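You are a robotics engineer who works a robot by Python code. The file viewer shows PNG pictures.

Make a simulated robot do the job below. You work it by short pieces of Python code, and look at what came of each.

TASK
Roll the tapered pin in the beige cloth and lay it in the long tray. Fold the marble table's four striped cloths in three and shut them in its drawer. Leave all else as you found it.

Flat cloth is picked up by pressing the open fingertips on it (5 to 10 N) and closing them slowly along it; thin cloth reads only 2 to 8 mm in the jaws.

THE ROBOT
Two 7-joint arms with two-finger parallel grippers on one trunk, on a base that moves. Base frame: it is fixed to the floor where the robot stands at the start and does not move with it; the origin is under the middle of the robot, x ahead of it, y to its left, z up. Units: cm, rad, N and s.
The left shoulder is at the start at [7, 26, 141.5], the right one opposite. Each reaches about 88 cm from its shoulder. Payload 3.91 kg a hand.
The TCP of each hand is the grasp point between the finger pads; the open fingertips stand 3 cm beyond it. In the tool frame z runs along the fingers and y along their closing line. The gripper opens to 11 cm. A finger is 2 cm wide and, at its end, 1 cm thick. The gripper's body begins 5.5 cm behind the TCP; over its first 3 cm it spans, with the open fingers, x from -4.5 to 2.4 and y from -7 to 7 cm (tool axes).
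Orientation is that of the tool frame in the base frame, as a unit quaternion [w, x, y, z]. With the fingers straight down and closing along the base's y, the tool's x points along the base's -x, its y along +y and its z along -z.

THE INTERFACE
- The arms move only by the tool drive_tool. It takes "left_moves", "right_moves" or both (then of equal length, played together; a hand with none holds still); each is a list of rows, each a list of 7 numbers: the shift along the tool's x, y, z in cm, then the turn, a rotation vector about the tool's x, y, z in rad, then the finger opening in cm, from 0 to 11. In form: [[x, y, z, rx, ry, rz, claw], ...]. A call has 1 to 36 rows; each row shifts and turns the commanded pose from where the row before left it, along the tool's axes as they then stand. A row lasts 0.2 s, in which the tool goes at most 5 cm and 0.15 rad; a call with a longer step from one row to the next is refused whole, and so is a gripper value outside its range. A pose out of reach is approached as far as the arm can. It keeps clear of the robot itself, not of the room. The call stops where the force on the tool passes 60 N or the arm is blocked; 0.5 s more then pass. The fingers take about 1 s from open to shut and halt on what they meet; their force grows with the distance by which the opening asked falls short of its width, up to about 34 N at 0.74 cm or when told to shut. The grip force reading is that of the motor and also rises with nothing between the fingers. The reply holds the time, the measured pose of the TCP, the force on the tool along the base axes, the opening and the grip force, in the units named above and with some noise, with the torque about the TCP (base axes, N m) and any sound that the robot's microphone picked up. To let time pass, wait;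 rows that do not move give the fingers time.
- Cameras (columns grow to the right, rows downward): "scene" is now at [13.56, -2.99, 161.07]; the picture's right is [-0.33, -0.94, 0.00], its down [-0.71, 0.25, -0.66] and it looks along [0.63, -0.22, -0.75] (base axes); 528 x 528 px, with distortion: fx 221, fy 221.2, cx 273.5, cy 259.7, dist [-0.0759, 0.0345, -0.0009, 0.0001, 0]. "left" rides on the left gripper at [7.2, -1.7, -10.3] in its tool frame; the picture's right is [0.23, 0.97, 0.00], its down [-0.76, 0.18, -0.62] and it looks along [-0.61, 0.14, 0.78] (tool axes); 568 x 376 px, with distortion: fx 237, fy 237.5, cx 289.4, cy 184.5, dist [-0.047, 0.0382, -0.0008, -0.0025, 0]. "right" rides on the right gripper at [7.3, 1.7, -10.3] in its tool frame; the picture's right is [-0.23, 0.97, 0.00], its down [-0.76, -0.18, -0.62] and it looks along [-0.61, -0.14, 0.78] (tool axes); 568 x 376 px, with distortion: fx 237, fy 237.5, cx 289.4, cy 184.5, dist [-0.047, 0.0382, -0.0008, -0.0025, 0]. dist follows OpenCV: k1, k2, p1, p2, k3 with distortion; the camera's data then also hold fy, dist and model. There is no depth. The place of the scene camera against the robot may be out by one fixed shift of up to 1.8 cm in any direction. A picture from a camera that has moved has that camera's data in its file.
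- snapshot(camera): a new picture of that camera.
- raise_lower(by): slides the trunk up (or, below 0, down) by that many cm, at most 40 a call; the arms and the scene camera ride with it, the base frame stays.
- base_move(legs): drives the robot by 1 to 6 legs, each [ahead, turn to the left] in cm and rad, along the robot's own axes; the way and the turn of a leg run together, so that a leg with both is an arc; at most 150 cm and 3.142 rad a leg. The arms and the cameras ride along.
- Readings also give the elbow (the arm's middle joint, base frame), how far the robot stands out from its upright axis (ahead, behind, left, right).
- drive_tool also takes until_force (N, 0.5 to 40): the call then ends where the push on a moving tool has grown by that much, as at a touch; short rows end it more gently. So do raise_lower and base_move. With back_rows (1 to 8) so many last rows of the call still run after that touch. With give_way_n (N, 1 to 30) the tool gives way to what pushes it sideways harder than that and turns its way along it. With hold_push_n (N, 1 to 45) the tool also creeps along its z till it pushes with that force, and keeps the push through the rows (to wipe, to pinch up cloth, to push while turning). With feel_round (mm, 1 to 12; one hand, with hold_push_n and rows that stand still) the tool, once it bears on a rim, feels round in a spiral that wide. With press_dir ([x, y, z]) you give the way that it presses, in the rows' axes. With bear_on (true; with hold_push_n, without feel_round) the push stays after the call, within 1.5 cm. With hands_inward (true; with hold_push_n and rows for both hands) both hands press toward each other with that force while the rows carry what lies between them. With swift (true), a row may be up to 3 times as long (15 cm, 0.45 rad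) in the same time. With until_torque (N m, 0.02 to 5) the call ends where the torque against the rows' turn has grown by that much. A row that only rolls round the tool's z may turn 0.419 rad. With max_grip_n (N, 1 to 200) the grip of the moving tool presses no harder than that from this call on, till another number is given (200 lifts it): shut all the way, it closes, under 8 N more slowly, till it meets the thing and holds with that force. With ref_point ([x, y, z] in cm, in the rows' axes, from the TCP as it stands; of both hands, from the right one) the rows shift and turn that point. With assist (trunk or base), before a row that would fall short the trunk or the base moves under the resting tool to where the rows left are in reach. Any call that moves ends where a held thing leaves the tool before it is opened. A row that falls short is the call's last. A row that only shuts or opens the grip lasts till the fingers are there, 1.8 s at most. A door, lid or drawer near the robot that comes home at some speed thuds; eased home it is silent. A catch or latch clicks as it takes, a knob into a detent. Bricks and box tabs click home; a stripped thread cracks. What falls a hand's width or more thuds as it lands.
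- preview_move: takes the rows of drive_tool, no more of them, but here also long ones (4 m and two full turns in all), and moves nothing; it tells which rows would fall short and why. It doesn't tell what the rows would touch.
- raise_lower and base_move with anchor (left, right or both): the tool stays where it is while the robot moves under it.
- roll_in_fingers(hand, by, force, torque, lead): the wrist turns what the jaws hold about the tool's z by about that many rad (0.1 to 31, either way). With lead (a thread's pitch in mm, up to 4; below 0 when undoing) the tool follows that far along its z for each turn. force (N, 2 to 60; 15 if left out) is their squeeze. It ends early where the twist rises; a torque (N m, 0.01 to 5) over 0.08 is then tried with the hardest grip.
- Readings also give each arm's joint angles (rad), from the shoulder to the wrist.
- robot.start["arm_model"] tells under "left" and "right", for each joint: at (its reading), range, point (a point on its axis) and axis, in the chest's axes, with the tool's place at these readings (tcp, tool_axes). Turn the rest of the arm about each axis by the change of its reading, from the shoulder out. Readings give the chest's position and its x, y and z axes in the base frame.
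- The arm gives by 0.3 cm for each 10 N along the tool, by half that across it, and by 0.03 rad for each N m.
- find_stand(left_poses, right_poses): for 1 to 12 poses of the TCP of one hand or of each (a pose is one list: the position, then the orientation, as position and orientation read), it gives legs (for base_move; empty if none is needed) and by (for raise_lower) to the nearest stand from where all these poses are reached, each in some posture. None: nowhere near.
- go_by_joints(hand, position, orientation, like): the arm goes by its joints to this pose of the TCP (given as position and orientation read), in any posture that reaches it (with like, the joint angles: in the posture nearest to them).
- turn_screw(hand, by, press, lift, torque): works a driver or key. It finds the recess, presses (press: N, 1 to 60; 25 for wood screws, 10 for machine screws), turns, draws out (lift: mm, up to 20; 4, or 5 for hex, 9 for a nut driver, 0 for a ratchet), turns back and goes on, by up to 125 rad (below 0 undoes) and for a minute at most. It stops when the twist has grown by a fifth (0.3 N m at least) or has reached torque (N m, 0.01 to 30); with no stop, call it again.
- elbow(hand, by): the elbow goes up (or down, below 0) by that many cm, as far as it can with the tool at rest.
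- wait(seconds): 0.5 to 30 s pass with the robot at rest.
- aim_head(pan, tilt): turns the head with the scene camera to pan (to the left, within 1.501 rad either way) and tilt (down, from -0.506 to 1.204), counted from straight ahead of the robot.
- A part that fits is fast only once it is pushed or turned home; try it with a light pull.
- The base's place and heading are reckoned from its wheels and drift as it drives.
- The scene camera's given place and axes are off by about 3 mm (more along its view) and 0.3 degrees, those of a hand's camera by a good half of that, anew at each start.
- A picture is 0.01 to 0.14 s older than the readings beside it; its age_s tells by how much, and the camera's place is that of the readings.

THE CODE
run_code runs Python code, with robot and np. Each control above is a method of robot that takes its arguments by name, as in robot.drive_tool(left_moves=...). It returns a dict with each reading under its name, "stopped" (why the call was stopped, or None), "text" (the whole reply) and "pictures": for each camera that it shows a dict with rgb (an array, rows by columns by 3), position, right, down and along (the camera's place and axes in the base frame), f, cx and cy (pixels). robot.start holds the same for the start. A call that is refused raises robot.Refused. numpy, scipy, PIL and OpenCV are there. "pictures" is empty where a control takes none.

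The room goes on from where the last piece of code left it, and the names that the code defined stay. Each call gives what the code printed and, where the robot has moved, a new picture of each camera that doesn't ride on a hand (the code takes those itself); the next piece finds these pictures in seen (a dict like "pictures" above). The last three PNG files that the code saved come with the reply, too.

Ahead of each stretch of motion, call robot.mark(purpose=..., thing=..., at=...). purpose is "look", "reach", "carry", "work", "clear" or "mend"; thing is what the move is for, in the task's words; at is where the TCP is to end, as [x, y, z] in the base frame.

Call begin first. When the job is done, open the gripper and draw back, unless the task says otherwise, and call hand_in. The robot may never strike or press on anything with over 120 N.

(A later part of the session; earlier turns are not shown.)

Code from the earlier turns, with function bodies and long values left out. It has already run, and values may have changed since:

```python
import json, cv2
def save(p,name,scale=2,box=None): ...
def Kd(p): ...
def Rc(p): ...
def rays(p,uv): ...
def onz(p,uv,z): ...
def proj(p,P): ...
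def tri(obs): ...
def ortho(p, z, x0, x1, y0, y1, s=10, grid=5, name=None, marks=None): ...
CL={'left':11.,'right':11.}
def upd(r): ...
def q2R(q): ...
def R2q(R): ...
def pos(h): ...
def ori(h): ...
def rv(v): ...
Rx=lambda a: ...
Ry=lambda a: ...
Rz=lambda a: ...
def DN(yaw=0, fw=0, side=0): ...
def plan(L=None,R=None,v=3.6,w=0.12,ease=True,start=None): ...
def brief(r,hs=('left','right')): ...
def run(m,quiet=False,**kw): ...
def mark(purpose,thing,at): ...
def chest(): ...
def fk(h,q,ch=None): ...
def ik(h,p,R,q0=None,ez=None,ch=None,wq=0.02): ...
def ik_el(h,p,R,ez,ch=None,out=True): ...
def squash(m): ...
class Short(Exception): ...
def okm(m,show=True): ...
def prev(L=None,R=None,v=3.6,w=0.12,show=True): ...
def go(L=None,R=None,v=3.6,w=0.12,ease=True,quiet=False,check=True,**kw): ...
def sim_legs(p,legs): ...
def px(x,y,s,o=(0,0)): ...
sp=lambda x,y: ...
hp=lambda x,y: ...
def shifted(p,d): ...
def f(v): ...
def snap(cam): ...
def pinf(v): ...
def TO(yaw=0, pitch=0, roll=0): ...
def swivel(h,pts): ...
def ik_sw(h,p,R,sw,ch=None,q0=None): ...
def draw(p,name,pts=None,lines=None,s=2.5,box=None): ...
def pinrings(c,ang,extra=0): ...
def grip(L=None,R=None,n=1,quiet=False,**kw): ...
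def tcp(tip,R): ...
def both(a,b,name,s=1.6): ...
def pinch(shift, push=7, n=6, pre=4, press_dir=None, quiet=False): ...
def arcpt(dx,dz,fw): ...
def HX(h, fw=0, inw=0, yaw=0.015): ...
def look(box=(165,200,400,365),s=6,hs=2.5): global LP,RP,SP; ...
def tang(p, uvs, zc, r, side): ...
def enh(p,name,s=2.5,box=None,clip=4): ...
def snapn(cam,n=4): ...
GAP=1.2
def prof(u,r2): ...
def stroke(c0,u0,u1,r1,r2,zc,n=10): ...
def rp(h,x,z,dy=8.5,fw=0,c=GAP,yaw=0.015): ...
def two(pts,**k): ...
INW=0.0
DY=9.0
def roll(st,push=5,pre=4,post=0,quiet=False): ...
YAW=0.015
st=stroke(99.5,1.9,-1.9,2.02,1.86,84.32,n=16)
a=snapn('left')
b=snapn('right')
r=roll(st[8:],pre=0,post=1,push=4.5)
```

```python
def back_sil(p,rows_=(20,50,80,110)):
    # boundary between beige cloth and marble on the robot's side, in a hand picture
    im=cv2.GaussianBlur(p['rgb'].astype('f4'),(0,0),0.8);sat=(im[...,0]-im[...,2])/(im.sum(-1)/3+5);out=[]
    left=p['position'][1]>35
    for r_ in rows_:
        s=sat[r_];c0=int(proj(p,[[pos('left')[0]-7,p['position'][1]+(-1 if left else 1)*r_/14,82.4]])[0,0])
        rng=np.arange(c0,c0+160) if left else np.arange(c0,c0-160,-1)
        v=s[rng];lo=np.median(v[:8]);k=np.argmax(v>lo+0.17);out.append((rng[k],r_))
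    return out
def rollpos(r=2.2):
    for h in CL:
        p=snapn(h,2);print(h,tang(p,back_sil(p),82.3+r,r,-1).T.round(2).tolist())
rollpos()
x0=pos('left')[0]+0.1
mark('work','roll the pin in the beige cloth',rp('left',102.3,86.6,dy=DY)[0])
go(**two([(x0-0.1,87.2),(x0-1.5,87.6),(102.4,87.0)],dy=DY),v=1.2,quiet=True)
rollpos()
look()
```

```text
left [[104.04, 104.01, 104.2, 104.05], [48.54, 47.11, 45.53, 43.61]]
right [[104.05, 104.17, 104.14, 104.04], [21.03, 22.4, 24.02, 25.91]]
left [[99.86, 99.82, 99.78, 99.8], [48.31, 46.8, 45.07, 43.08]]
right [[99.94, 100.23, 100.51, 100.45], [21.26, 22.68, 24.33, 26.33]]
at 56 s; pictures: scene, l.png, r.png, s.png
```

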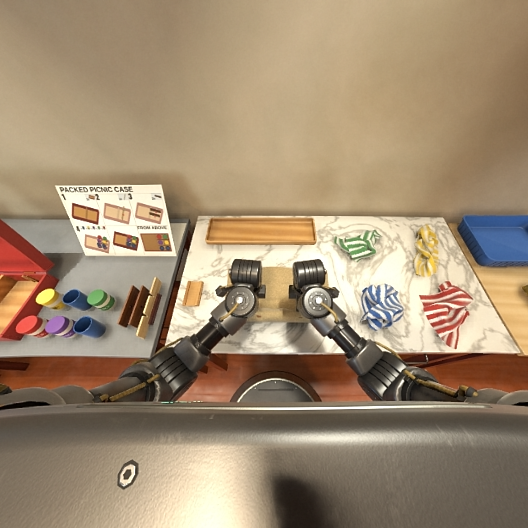

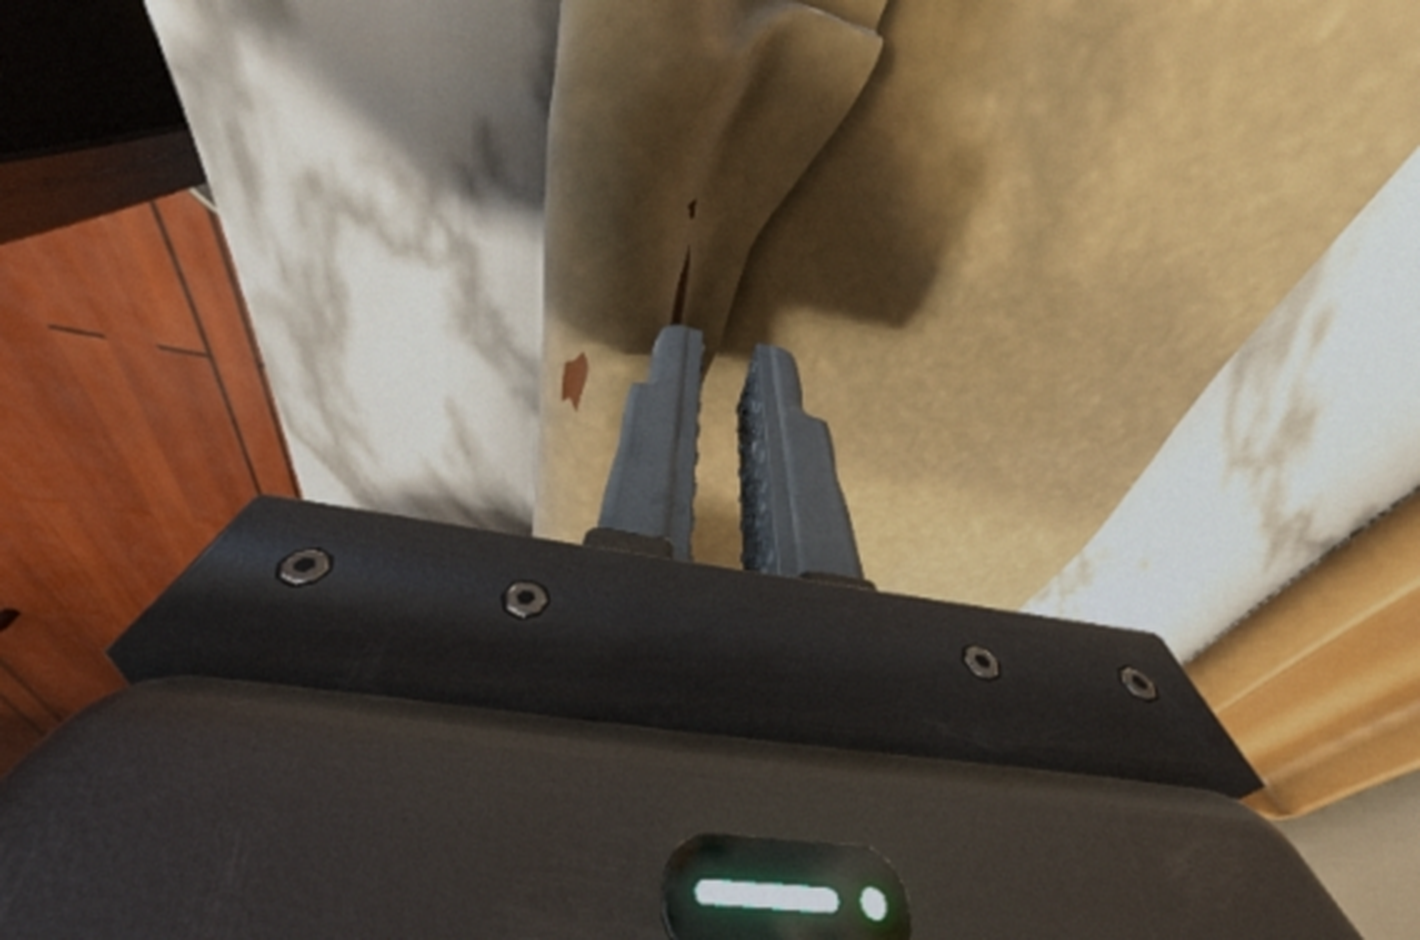

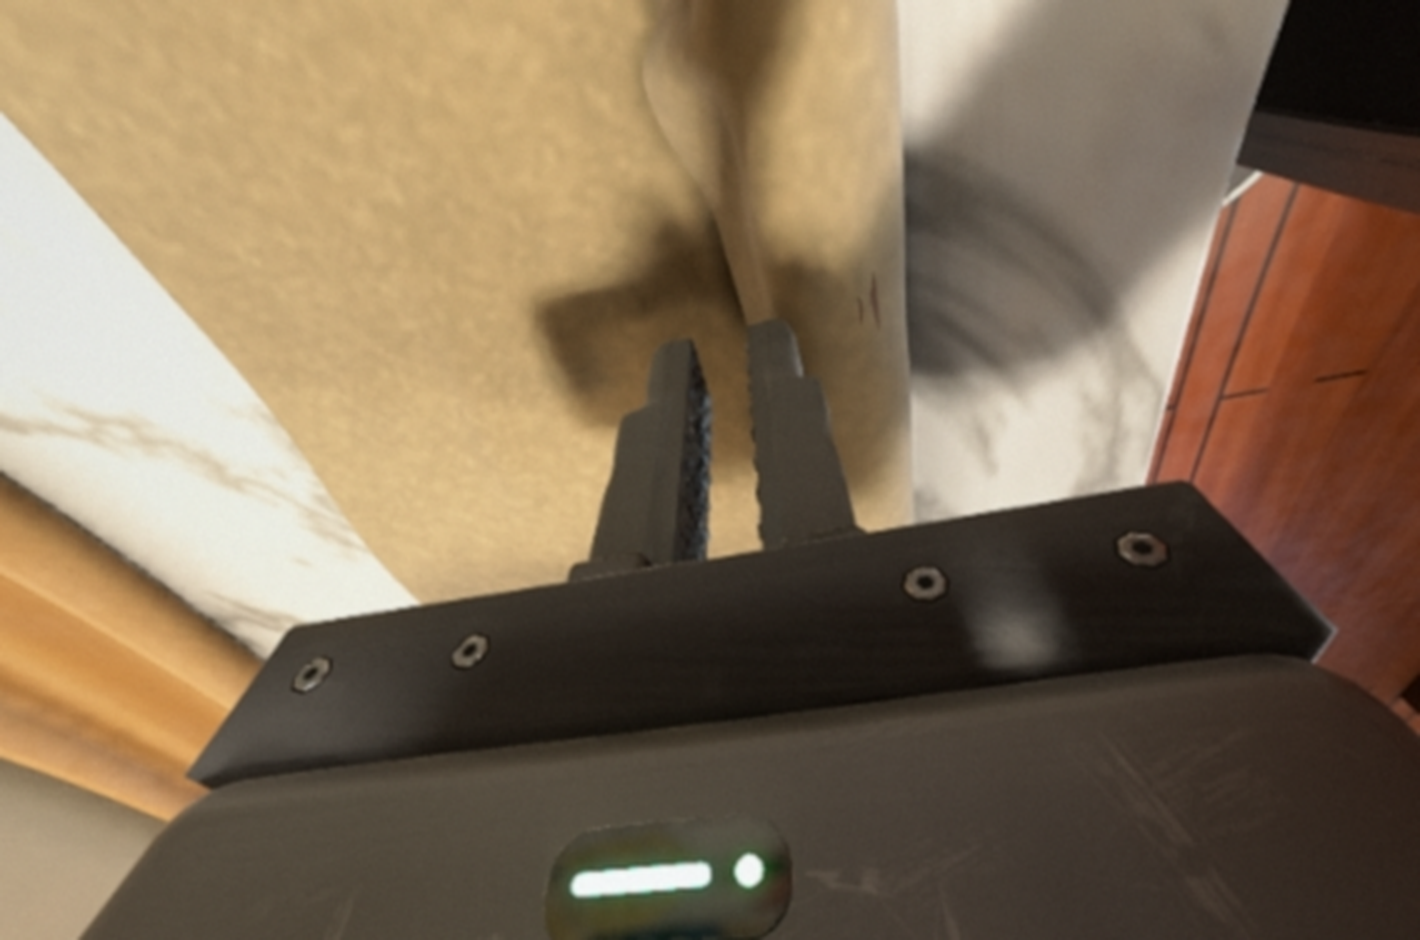

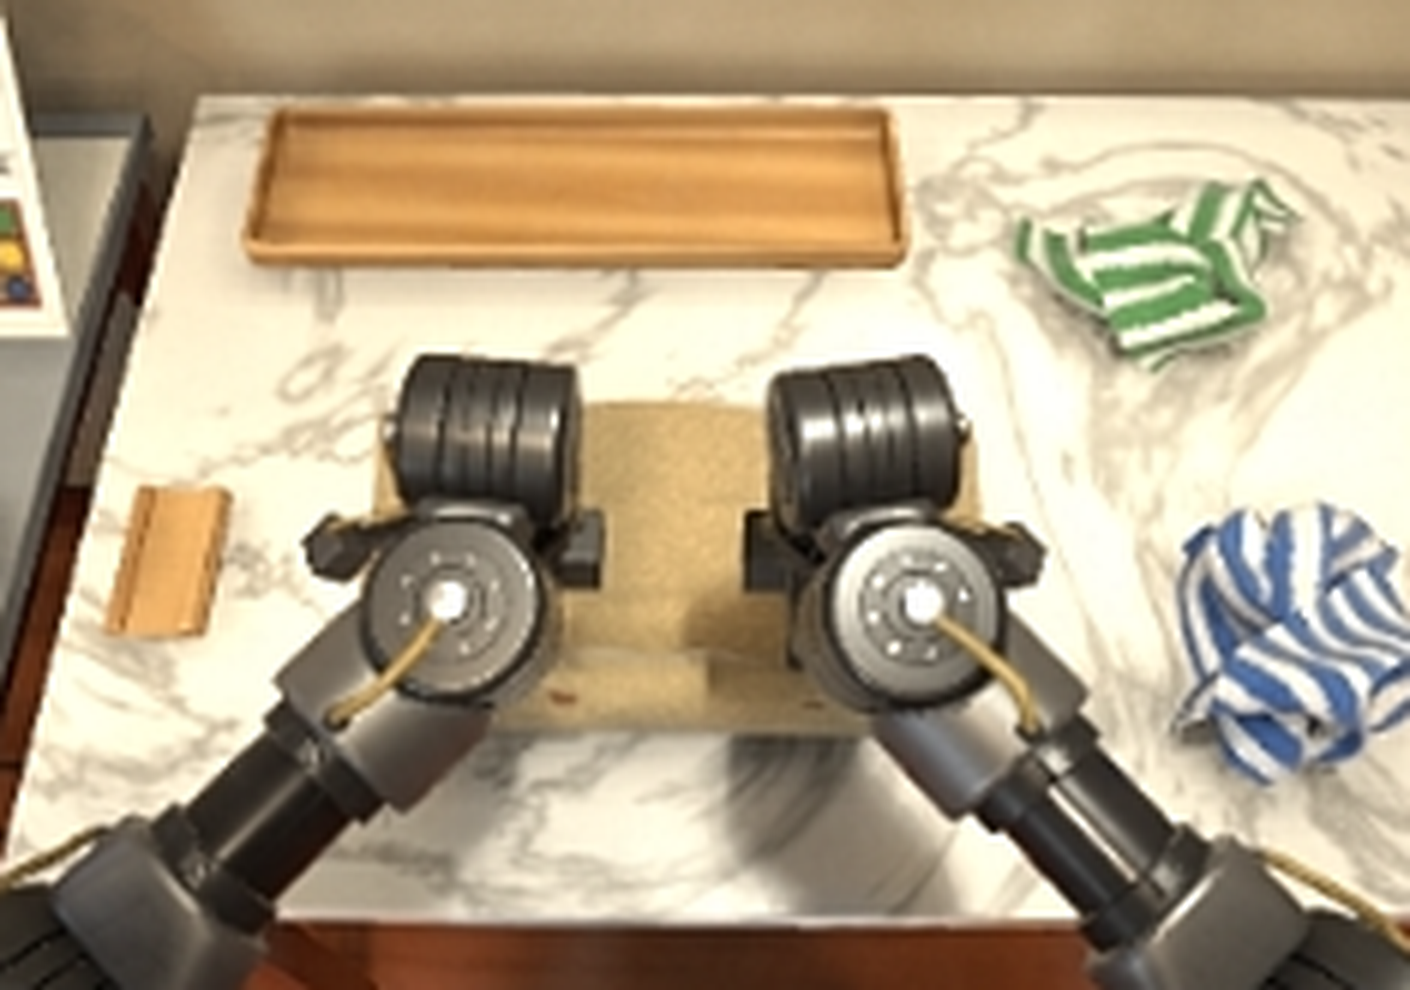

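```python
def roll(st,push=4.5,pre=4,post=0,quiet=False):
    m={}
    for h in CL:
        Rm=ori(h);rows=[[0,0,0,0,0,0,GAP]]*pre
        for i in range(len(st)-1):
            d=Rm.T@(Rz(YAW)@np.array([st[i+1,0]-st[i,0],0,st[i+1,1]-st[i,1]]));rows.append([*map(float,d),0,0,0,GAP])
        m[h+'_moves']=rows+[[0,0,0,0,0,0,GAP]]*post
    return run(m,hold_push_n=push,bear_on=True,quiet=quiet)
st=stroke(99.85,1.9,-1.4,2.02,1.86,84.1,n=11)
mark('mend','roll the pin in the beige cloth',rp('left',st[0,0],86.1,dy=DY)[0])
go(**two([(100.5,87.5),(st[0,0]+0.3,87.2),(st[0,0],86.3)],dy=DY),v=1.3,quiet=True)
mark('work','roll the pin in the beige cloth',rp('left',st[-1,0],86.1,dy=DY)[0])
r=roll(st,pre=3,post=1);print(r['left_ft_torque'],r['right_ft_torque'])
rollpos()
def restroke(h,dx,lift=1.6):
    p=pos(h);R=HX(h,0,INW,YAW);d=Rz(YAW)@[-dx,0,0]
    seq=[(p+[0,0,lift*0.75],R,GAP),(p+d*0.5+[0,0,lift],R,GAP),(p+d+[0,0,lift*0.7],R,GAP),(p+d+[0,0,0.45],R,GAP)]
    go(**{h[0].upper():seq},v=1.3,quiet=True)
    r=run({h+'_moves':[[0,0,0,0,0,0,GAP]]*3},hold_push_n=4,bear_on=True,quiet=True);brief(r)
restroke('left',3.0)
rollpos();look()
```

```text
t 60.7 stopped=None
 l p=[104.69, 42.89, 88.78] F=[-0.7, 1.3, 6.1] open=1.19 g=0.2 elb=[78.0, 56.6, 105.5] j=[0.241, -0.052, -0.644, 1.511, 0.59, -1.768, -1.531]
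 r p=[104.98, 26.93, 88.96] F=[-0.5, -0.7, 6.6] open=1.22 g=0.1 elb=[79.0, 11.6, 105.3] j=[0.225, -0.038, -0.621, 1.543, 0.499, -1.777, -1.431]
  >> left joints allow a turn about the tool's z of: [2.094, -1.047] | right joints allow a turn about the tool's z of: [0.873, -2.269]
[-0.01, 0.1, -0.02] [0.05, 0.09, 0.02]
left [[103.4, 103.32, 103.29, 103.14], [48.68, 47.25, 45.63, 43.72]]
right [[103.68, 103.82, 103.81, 103.68], [21.08, 22.46, 24.08, 25.99]]
t 64.1 stopped=None
 l p=[101.62, 42.86, 88.86] F=[-0.5, 0.7, 4.6] open=1.19 g=0.0 elb=[76.0, 58.5, 104.8] j=[0.19, 0.005, -0.726, 1.618, 0.593, -1.792, -1.454]
 r p=[104.99, 26.94, 88.96] F=[-0.7, -0.6, 5.5] open=1.22 g=0.9 elb=[79.0, 11.6, 105.3] j=[0.225, -0.037, -0.623, 1.543, 0.497, -1.775, -1.428]
  >> left joints allow a turn about the tool's z of: [2.269, -0.873]
left [[103.08, 103.19, 103.26, 103.28], [49.37, 47.98, 46.37, 44.49]]
right [[104.1, 104.0, 103.95, 103.76], [21.01, 22.44, 24.07, 25.98]]
at 64 s; pictures: scene, l.png, r.png, s.png
```

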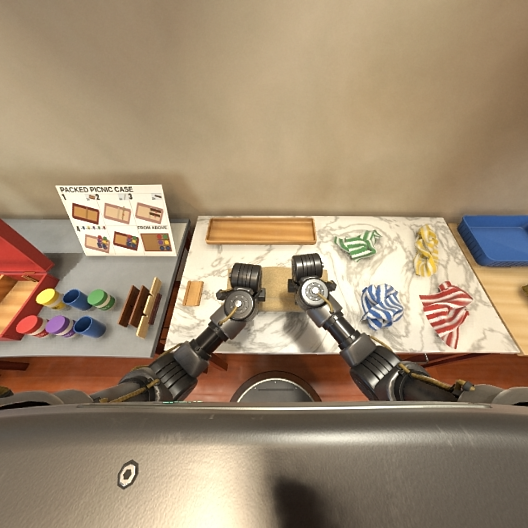

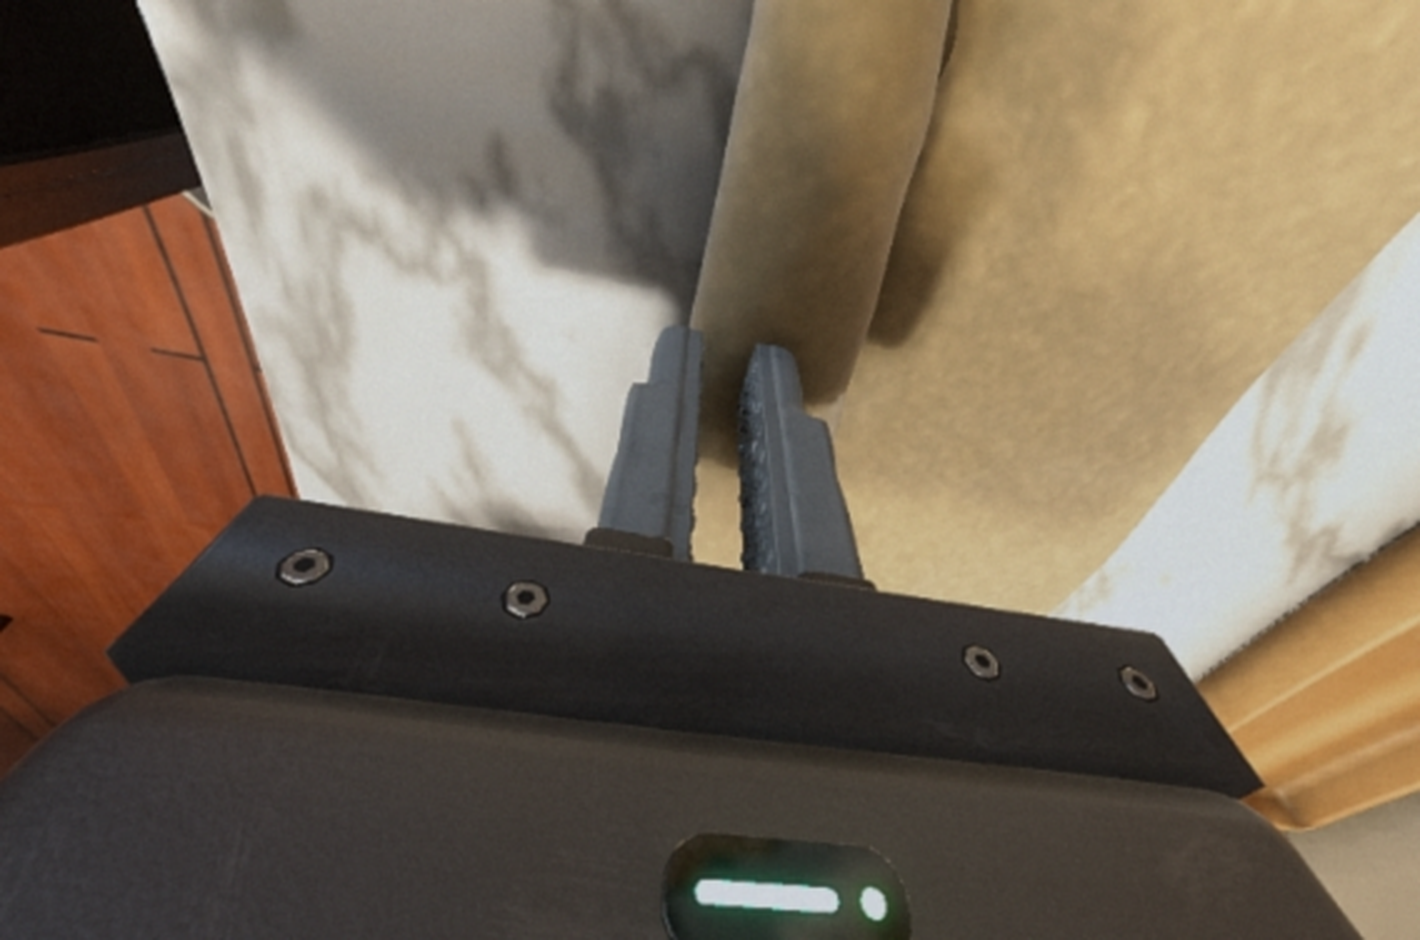

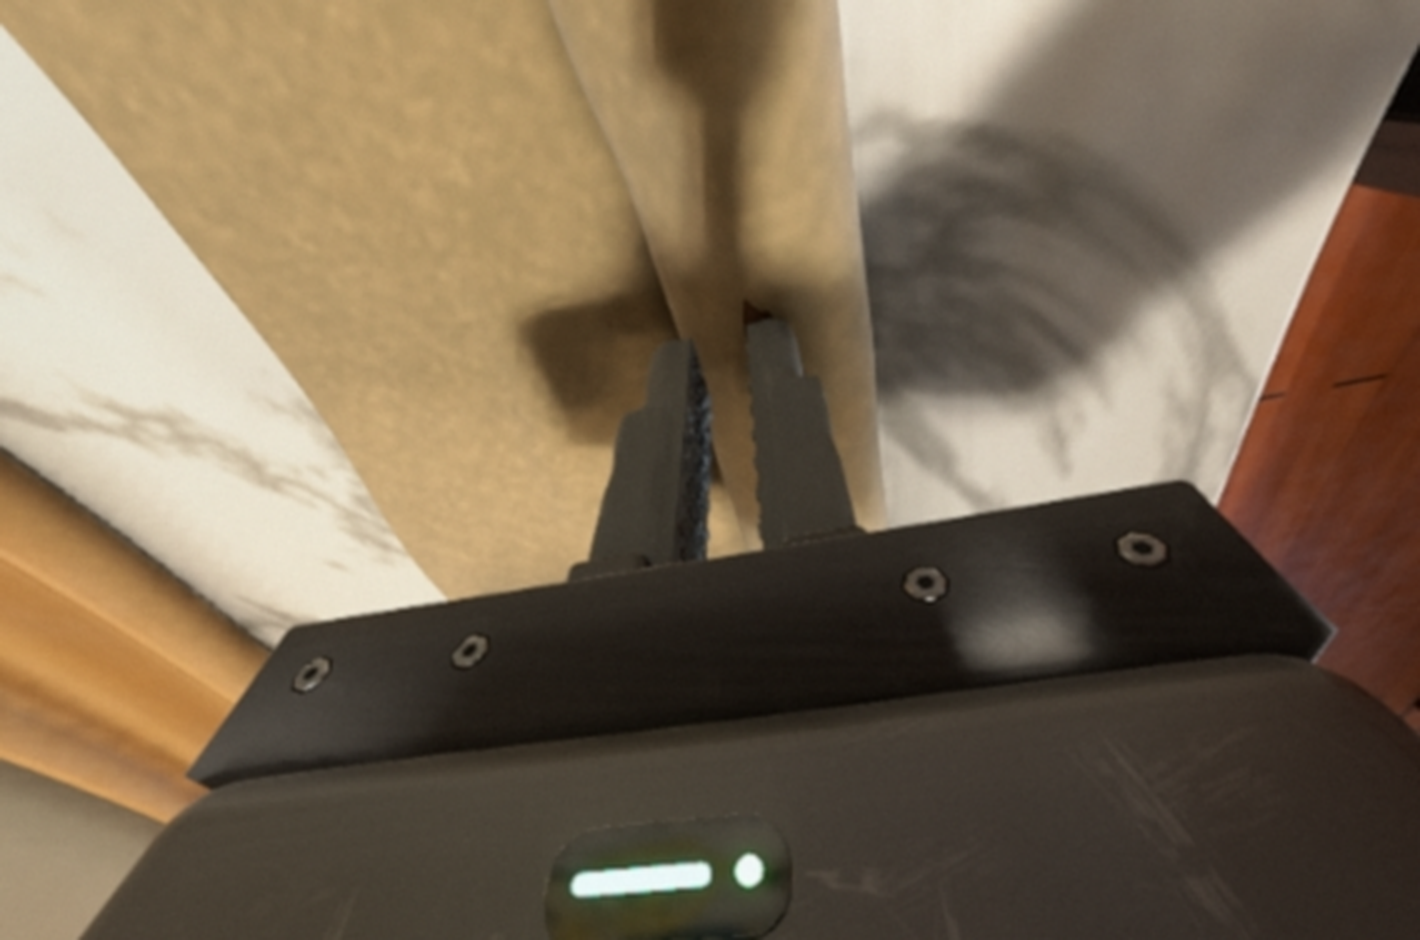

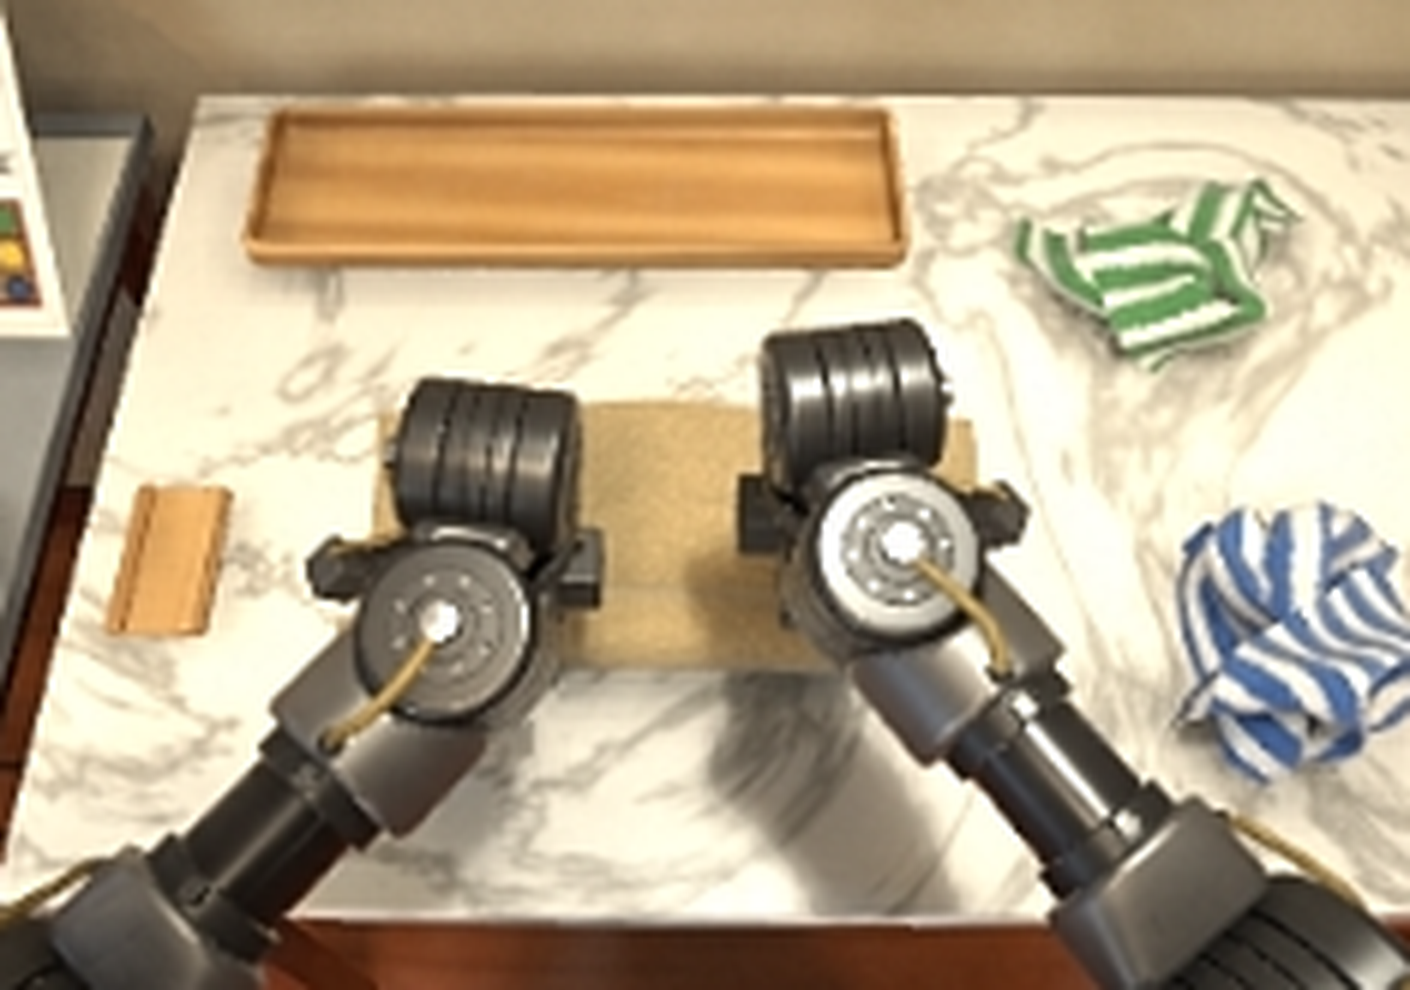

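```python
restroke('right',3.0)
rollpos()
st=stroke(103.5,1.7,-1.4,2.1,1.9,84.2,n=10)
mark('work','roll the pin in the beige cloth',rp('left',st[-1,0],86.1,dy=DY)[0])
r=roll(st,pre=0,post=1);print(r['left_ft_torque'],r['right_ft_torque'])
rollpos();look()
```

```text
t 66.8 stopped=None
 l p=[101.62, 42.86, 88.85] F=[-1.1, 1.0, 5.3] open=1.16 g=0.1 elb=[76.0, 58.5, 104.8] j=[0.19, 0.005, -0.724, 1.618, 0.593, -1.792, -1.454]
 r p=[101.91, 26.83, 88.97] F=[-0.3, -0.4, 3.7] open=1.22 g=0.1 elb=[76.7, 10.1, 104.6] j=[0.162, 0.003, -0.668, 1.646, 0.497, -1.794, -1.379]
  >> right joints allow a turn about the tool's z of: [0.698, -2.269]
left [[103.13, 103.18, 103.25, 103.27], [49.37, 47.97, 46.36, 44.49]]
right [[103.49, 103.73, 103.71, 103.69], [20.4, 21.76, 23.39, 25.27]]
t 69.5 stopped=None
 l p=[108.23, 42.93, 88.8] F=[0.1, 0.6, 2.7] open=1.19 g=0.1 elb=[80.4, 55.0, 106.6] j=[0.304, -0.101, -0.567, 1.393, 0.524, -1.723, -1.538]
 r p=[108.51, 26.98, 88.88] F=[-0.2, -0.7, 4.8] open=1.22 g=0.5 elb=[81.2, 13.5, 106.3] j=[0.284, -0.093, -0.524, 1.424, 0.438, -1.733, -1.463]
  >> left joints allow a turn about the tool's z of: [2.094, -1.92] | right joints allow a turn about the tool's z of: [5.236, -2.094]
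[-0.01, 0.0, 0.0] [0.04, 0.09, 0.02]
left [[107.19, 107.02, 107.51, 107.1], [48.81, 47.36, 45.86, 43.89]]
right [[107.03, 106.94, 107.07, 107.16], [21.21, 22.62, 24.21, 26.05]]
at 69 s; pictures: scene, l.png, r.png, s.png
```

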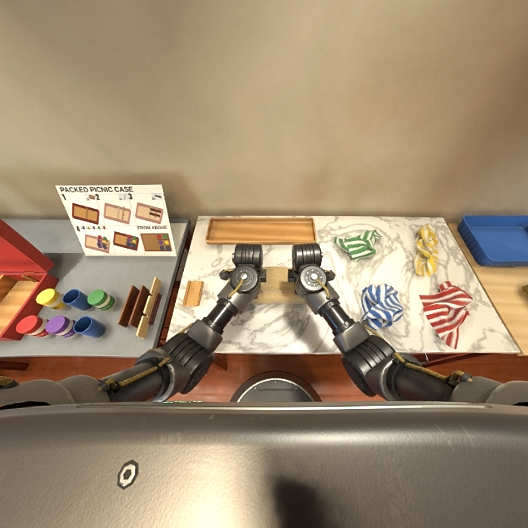

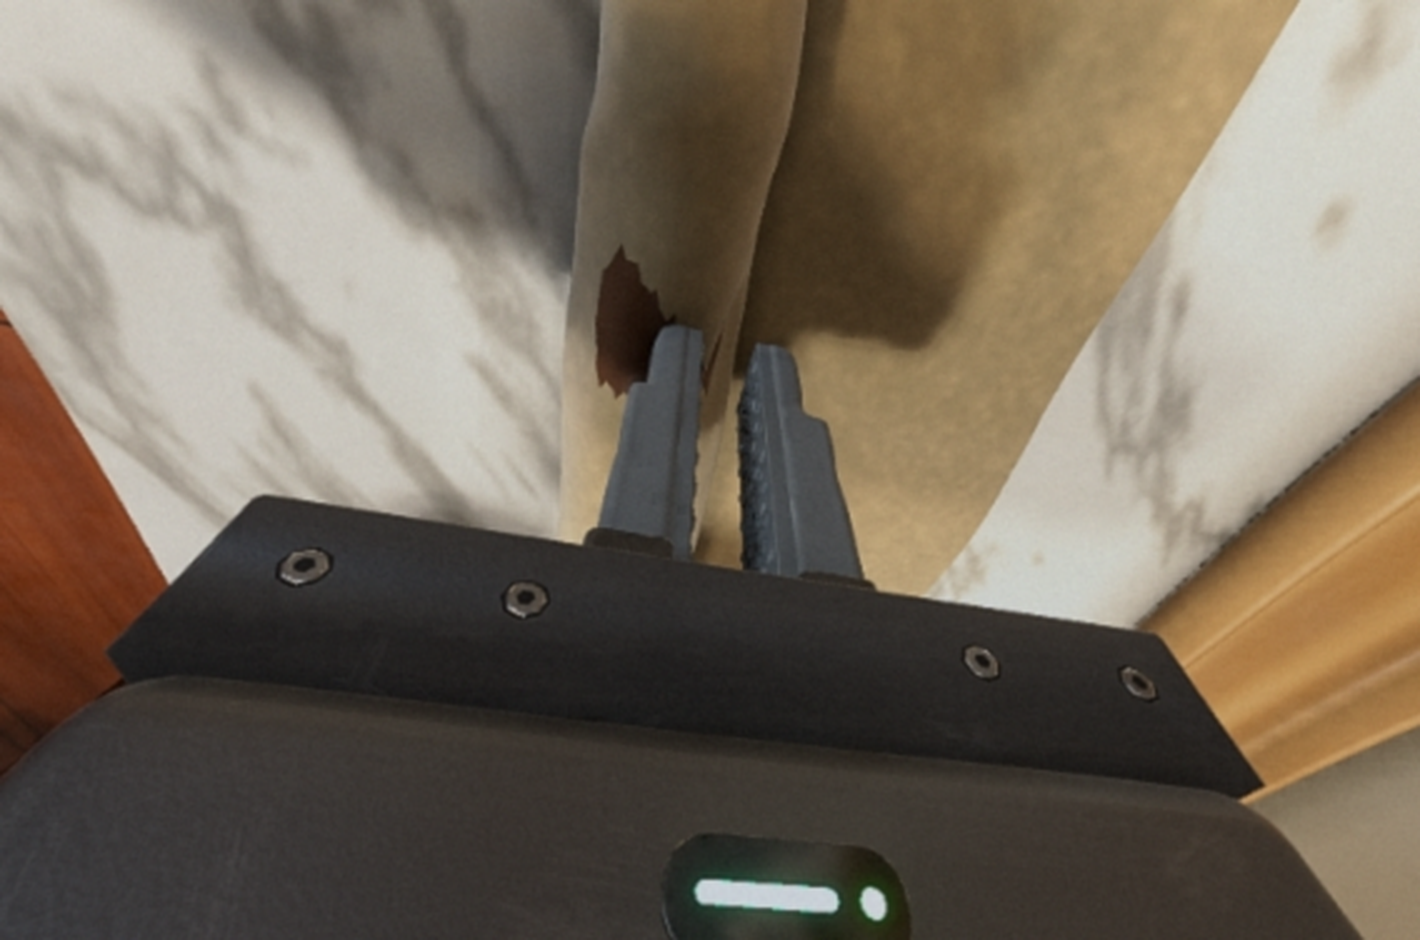

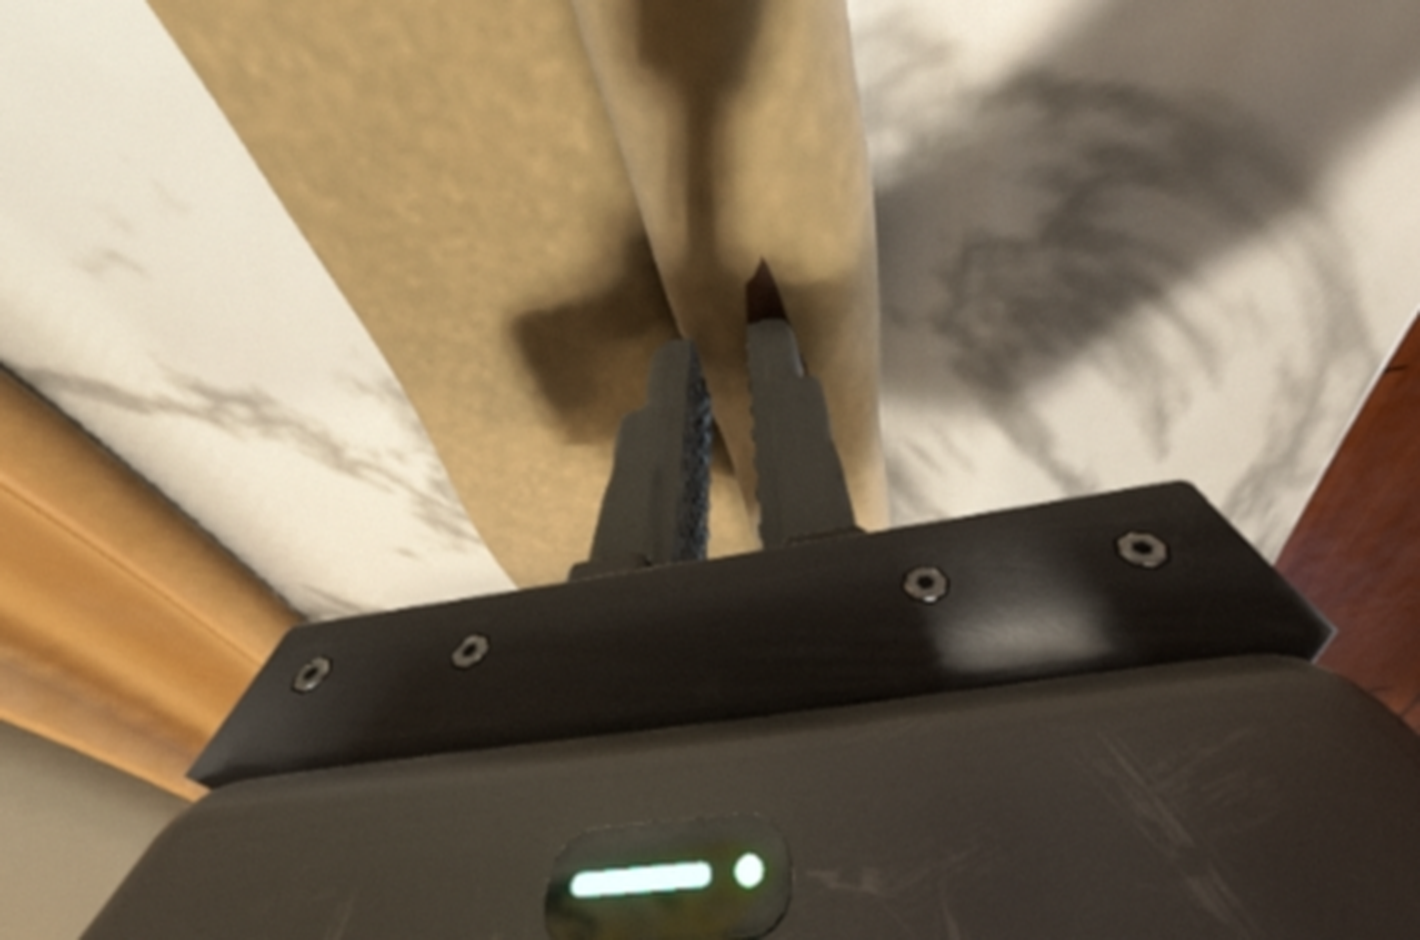

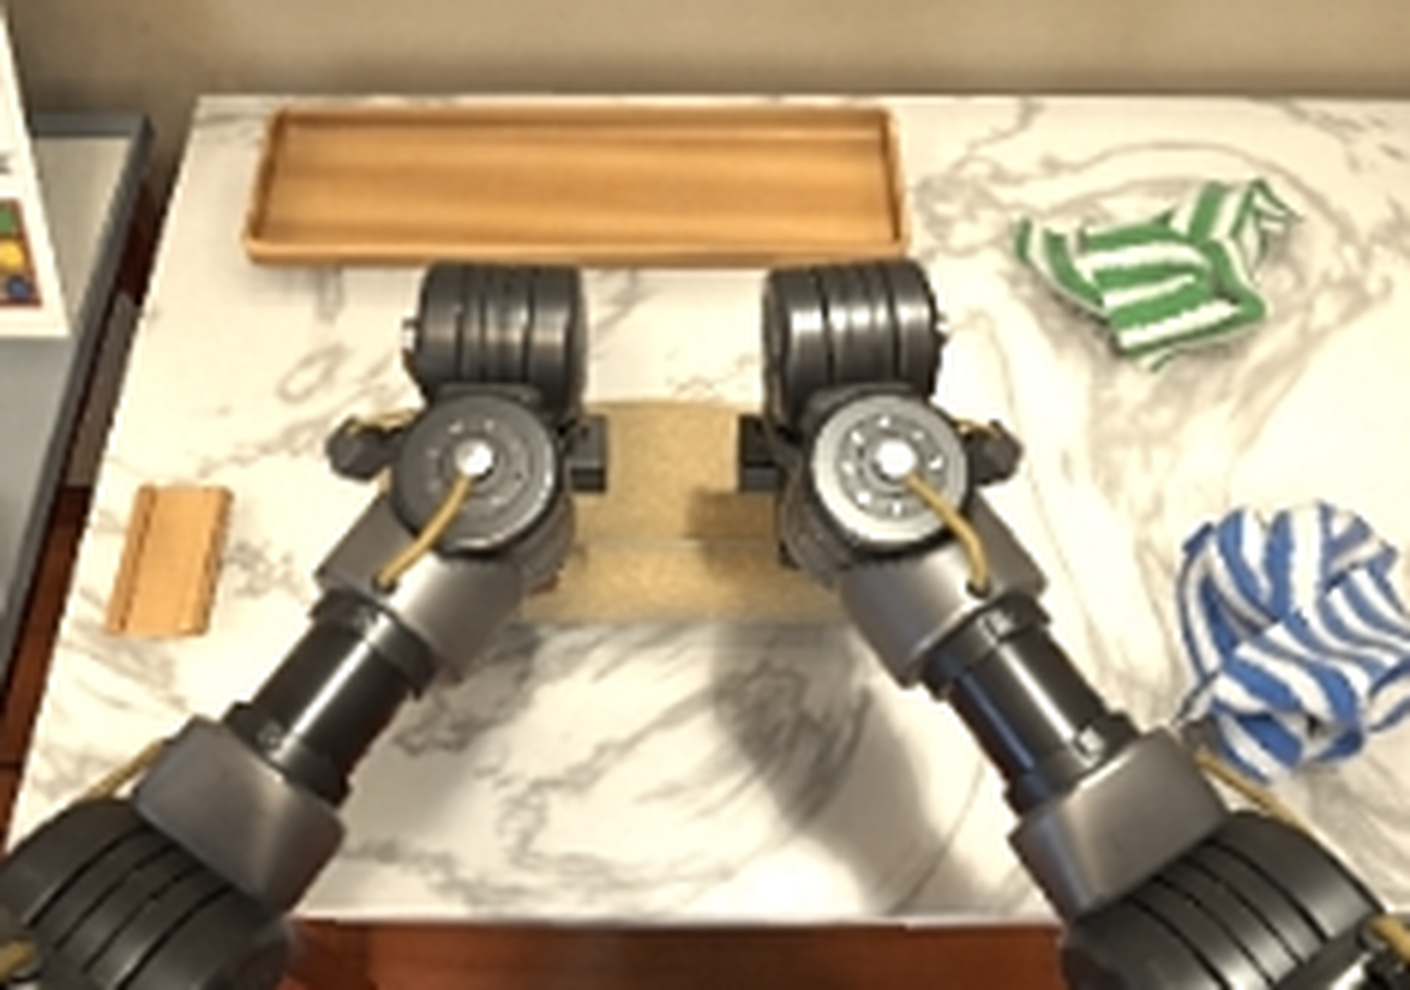

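```python
def restroke(h,x,lift=1.6,push=3):
    p=pos(h);R=HX(h,0,INW,YAW);d=Rz(YAW)@[x-p[0],0,0]
    seq=[(p+[0,0,lift*0.75],R,GAP),(p+d*0.5+[0,0,lift],R,GAP),(p+d+[0,0,lift*0.7],R,GAP),(p+d+[0,0,0.4],R,GAP)]
    go(**{h[0].upper():seq},v=1.4,quiet=True)
    r=run({h+'_moves':[[0,0,0,0,0,0,GAP]]*3},hold_push_n=push,bear_on=True,quiet=True);brief(r,[h])
def cycle(c,u0=1.8,u1=-1.5):
    st=stroke(c,u0,u1,2.15,1.95,84.2,n=10)
    mark('work','roll the pin in the beige cloth',rp('left',st[-1,0],86.1,dy=DY)[0])
    restroke('left',c-u0-0.12);restroke('right',c-u0+0.12)
    r=roll(st,push=3.2,pre=0,post=1);print(st[-1],r['left_ft_torque'],r['right_ft_torque'])
    rollpos()
cycle(107.1);look()
```

```text
t 72.1 stopped=None
 l p=[105.15, 42.9, 88.84] F=[-0.6, 0.1, 1.6] open=1.19 g=0.1 elb=[78.2, 56.6, 105.6] j=[0.244, -0.054, -0.632, 1.508, 0.531, -1.761, -1.484]
  >> left joints allow a turn about the tool's z of: [2.094, -1.047]
t 74.6 stopped=None
 r p=[105.39, 26.9, 88.94] F=[-0.1, -0.8, 3.8] open=1.22 g=0.1 elb=[79.0, 11.8, 105.4] j=[0.225, -0.045, -0.595, 1.538, 0.443, -1.77, -1.4]
  >> right joints allow a turn about the tool's z of: [0.873, -2.269]
t 77.1 stopped=None
 l p=[112.17, 43.05, 88.79] F=[0.3, 0.2, 2.4] open=1.19 g=0.1 elb=[83.5, 53.3, 108.3] j=[0.391, -0.157, -0.464, 1.236, 0.45, -1.669, -1.548]
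 r p=[112.41, 27.04, 88.95] F=[0.1, -0.4, 2.7] open=1.22 g=0.1 elb=[84.2, 15.0, 107.8] j=[0.374, -0.136, -0.449, 1.279, 0.375, -1.684, -1.464]
  >> left joints allow a turn about the tool's z of: [4.363, -0.175] | right joints allow a turn about the tool's z of: [1.047, -3.142]
[112.26  86.14 110.76] [-0.03, 0.0, 0.01] [0.02, 0.06, 0.02]
left [[110.49, 110.65, 111.17, 110.57], [48.75, 47.39, 45.9, 43.87]]
right [[110.65, 110.66, 110.66, 110.85], [21.29, 22.69, 24.31, 26.14]]
at 77 s; pictures: scene, l.png, r.png, s.png
```

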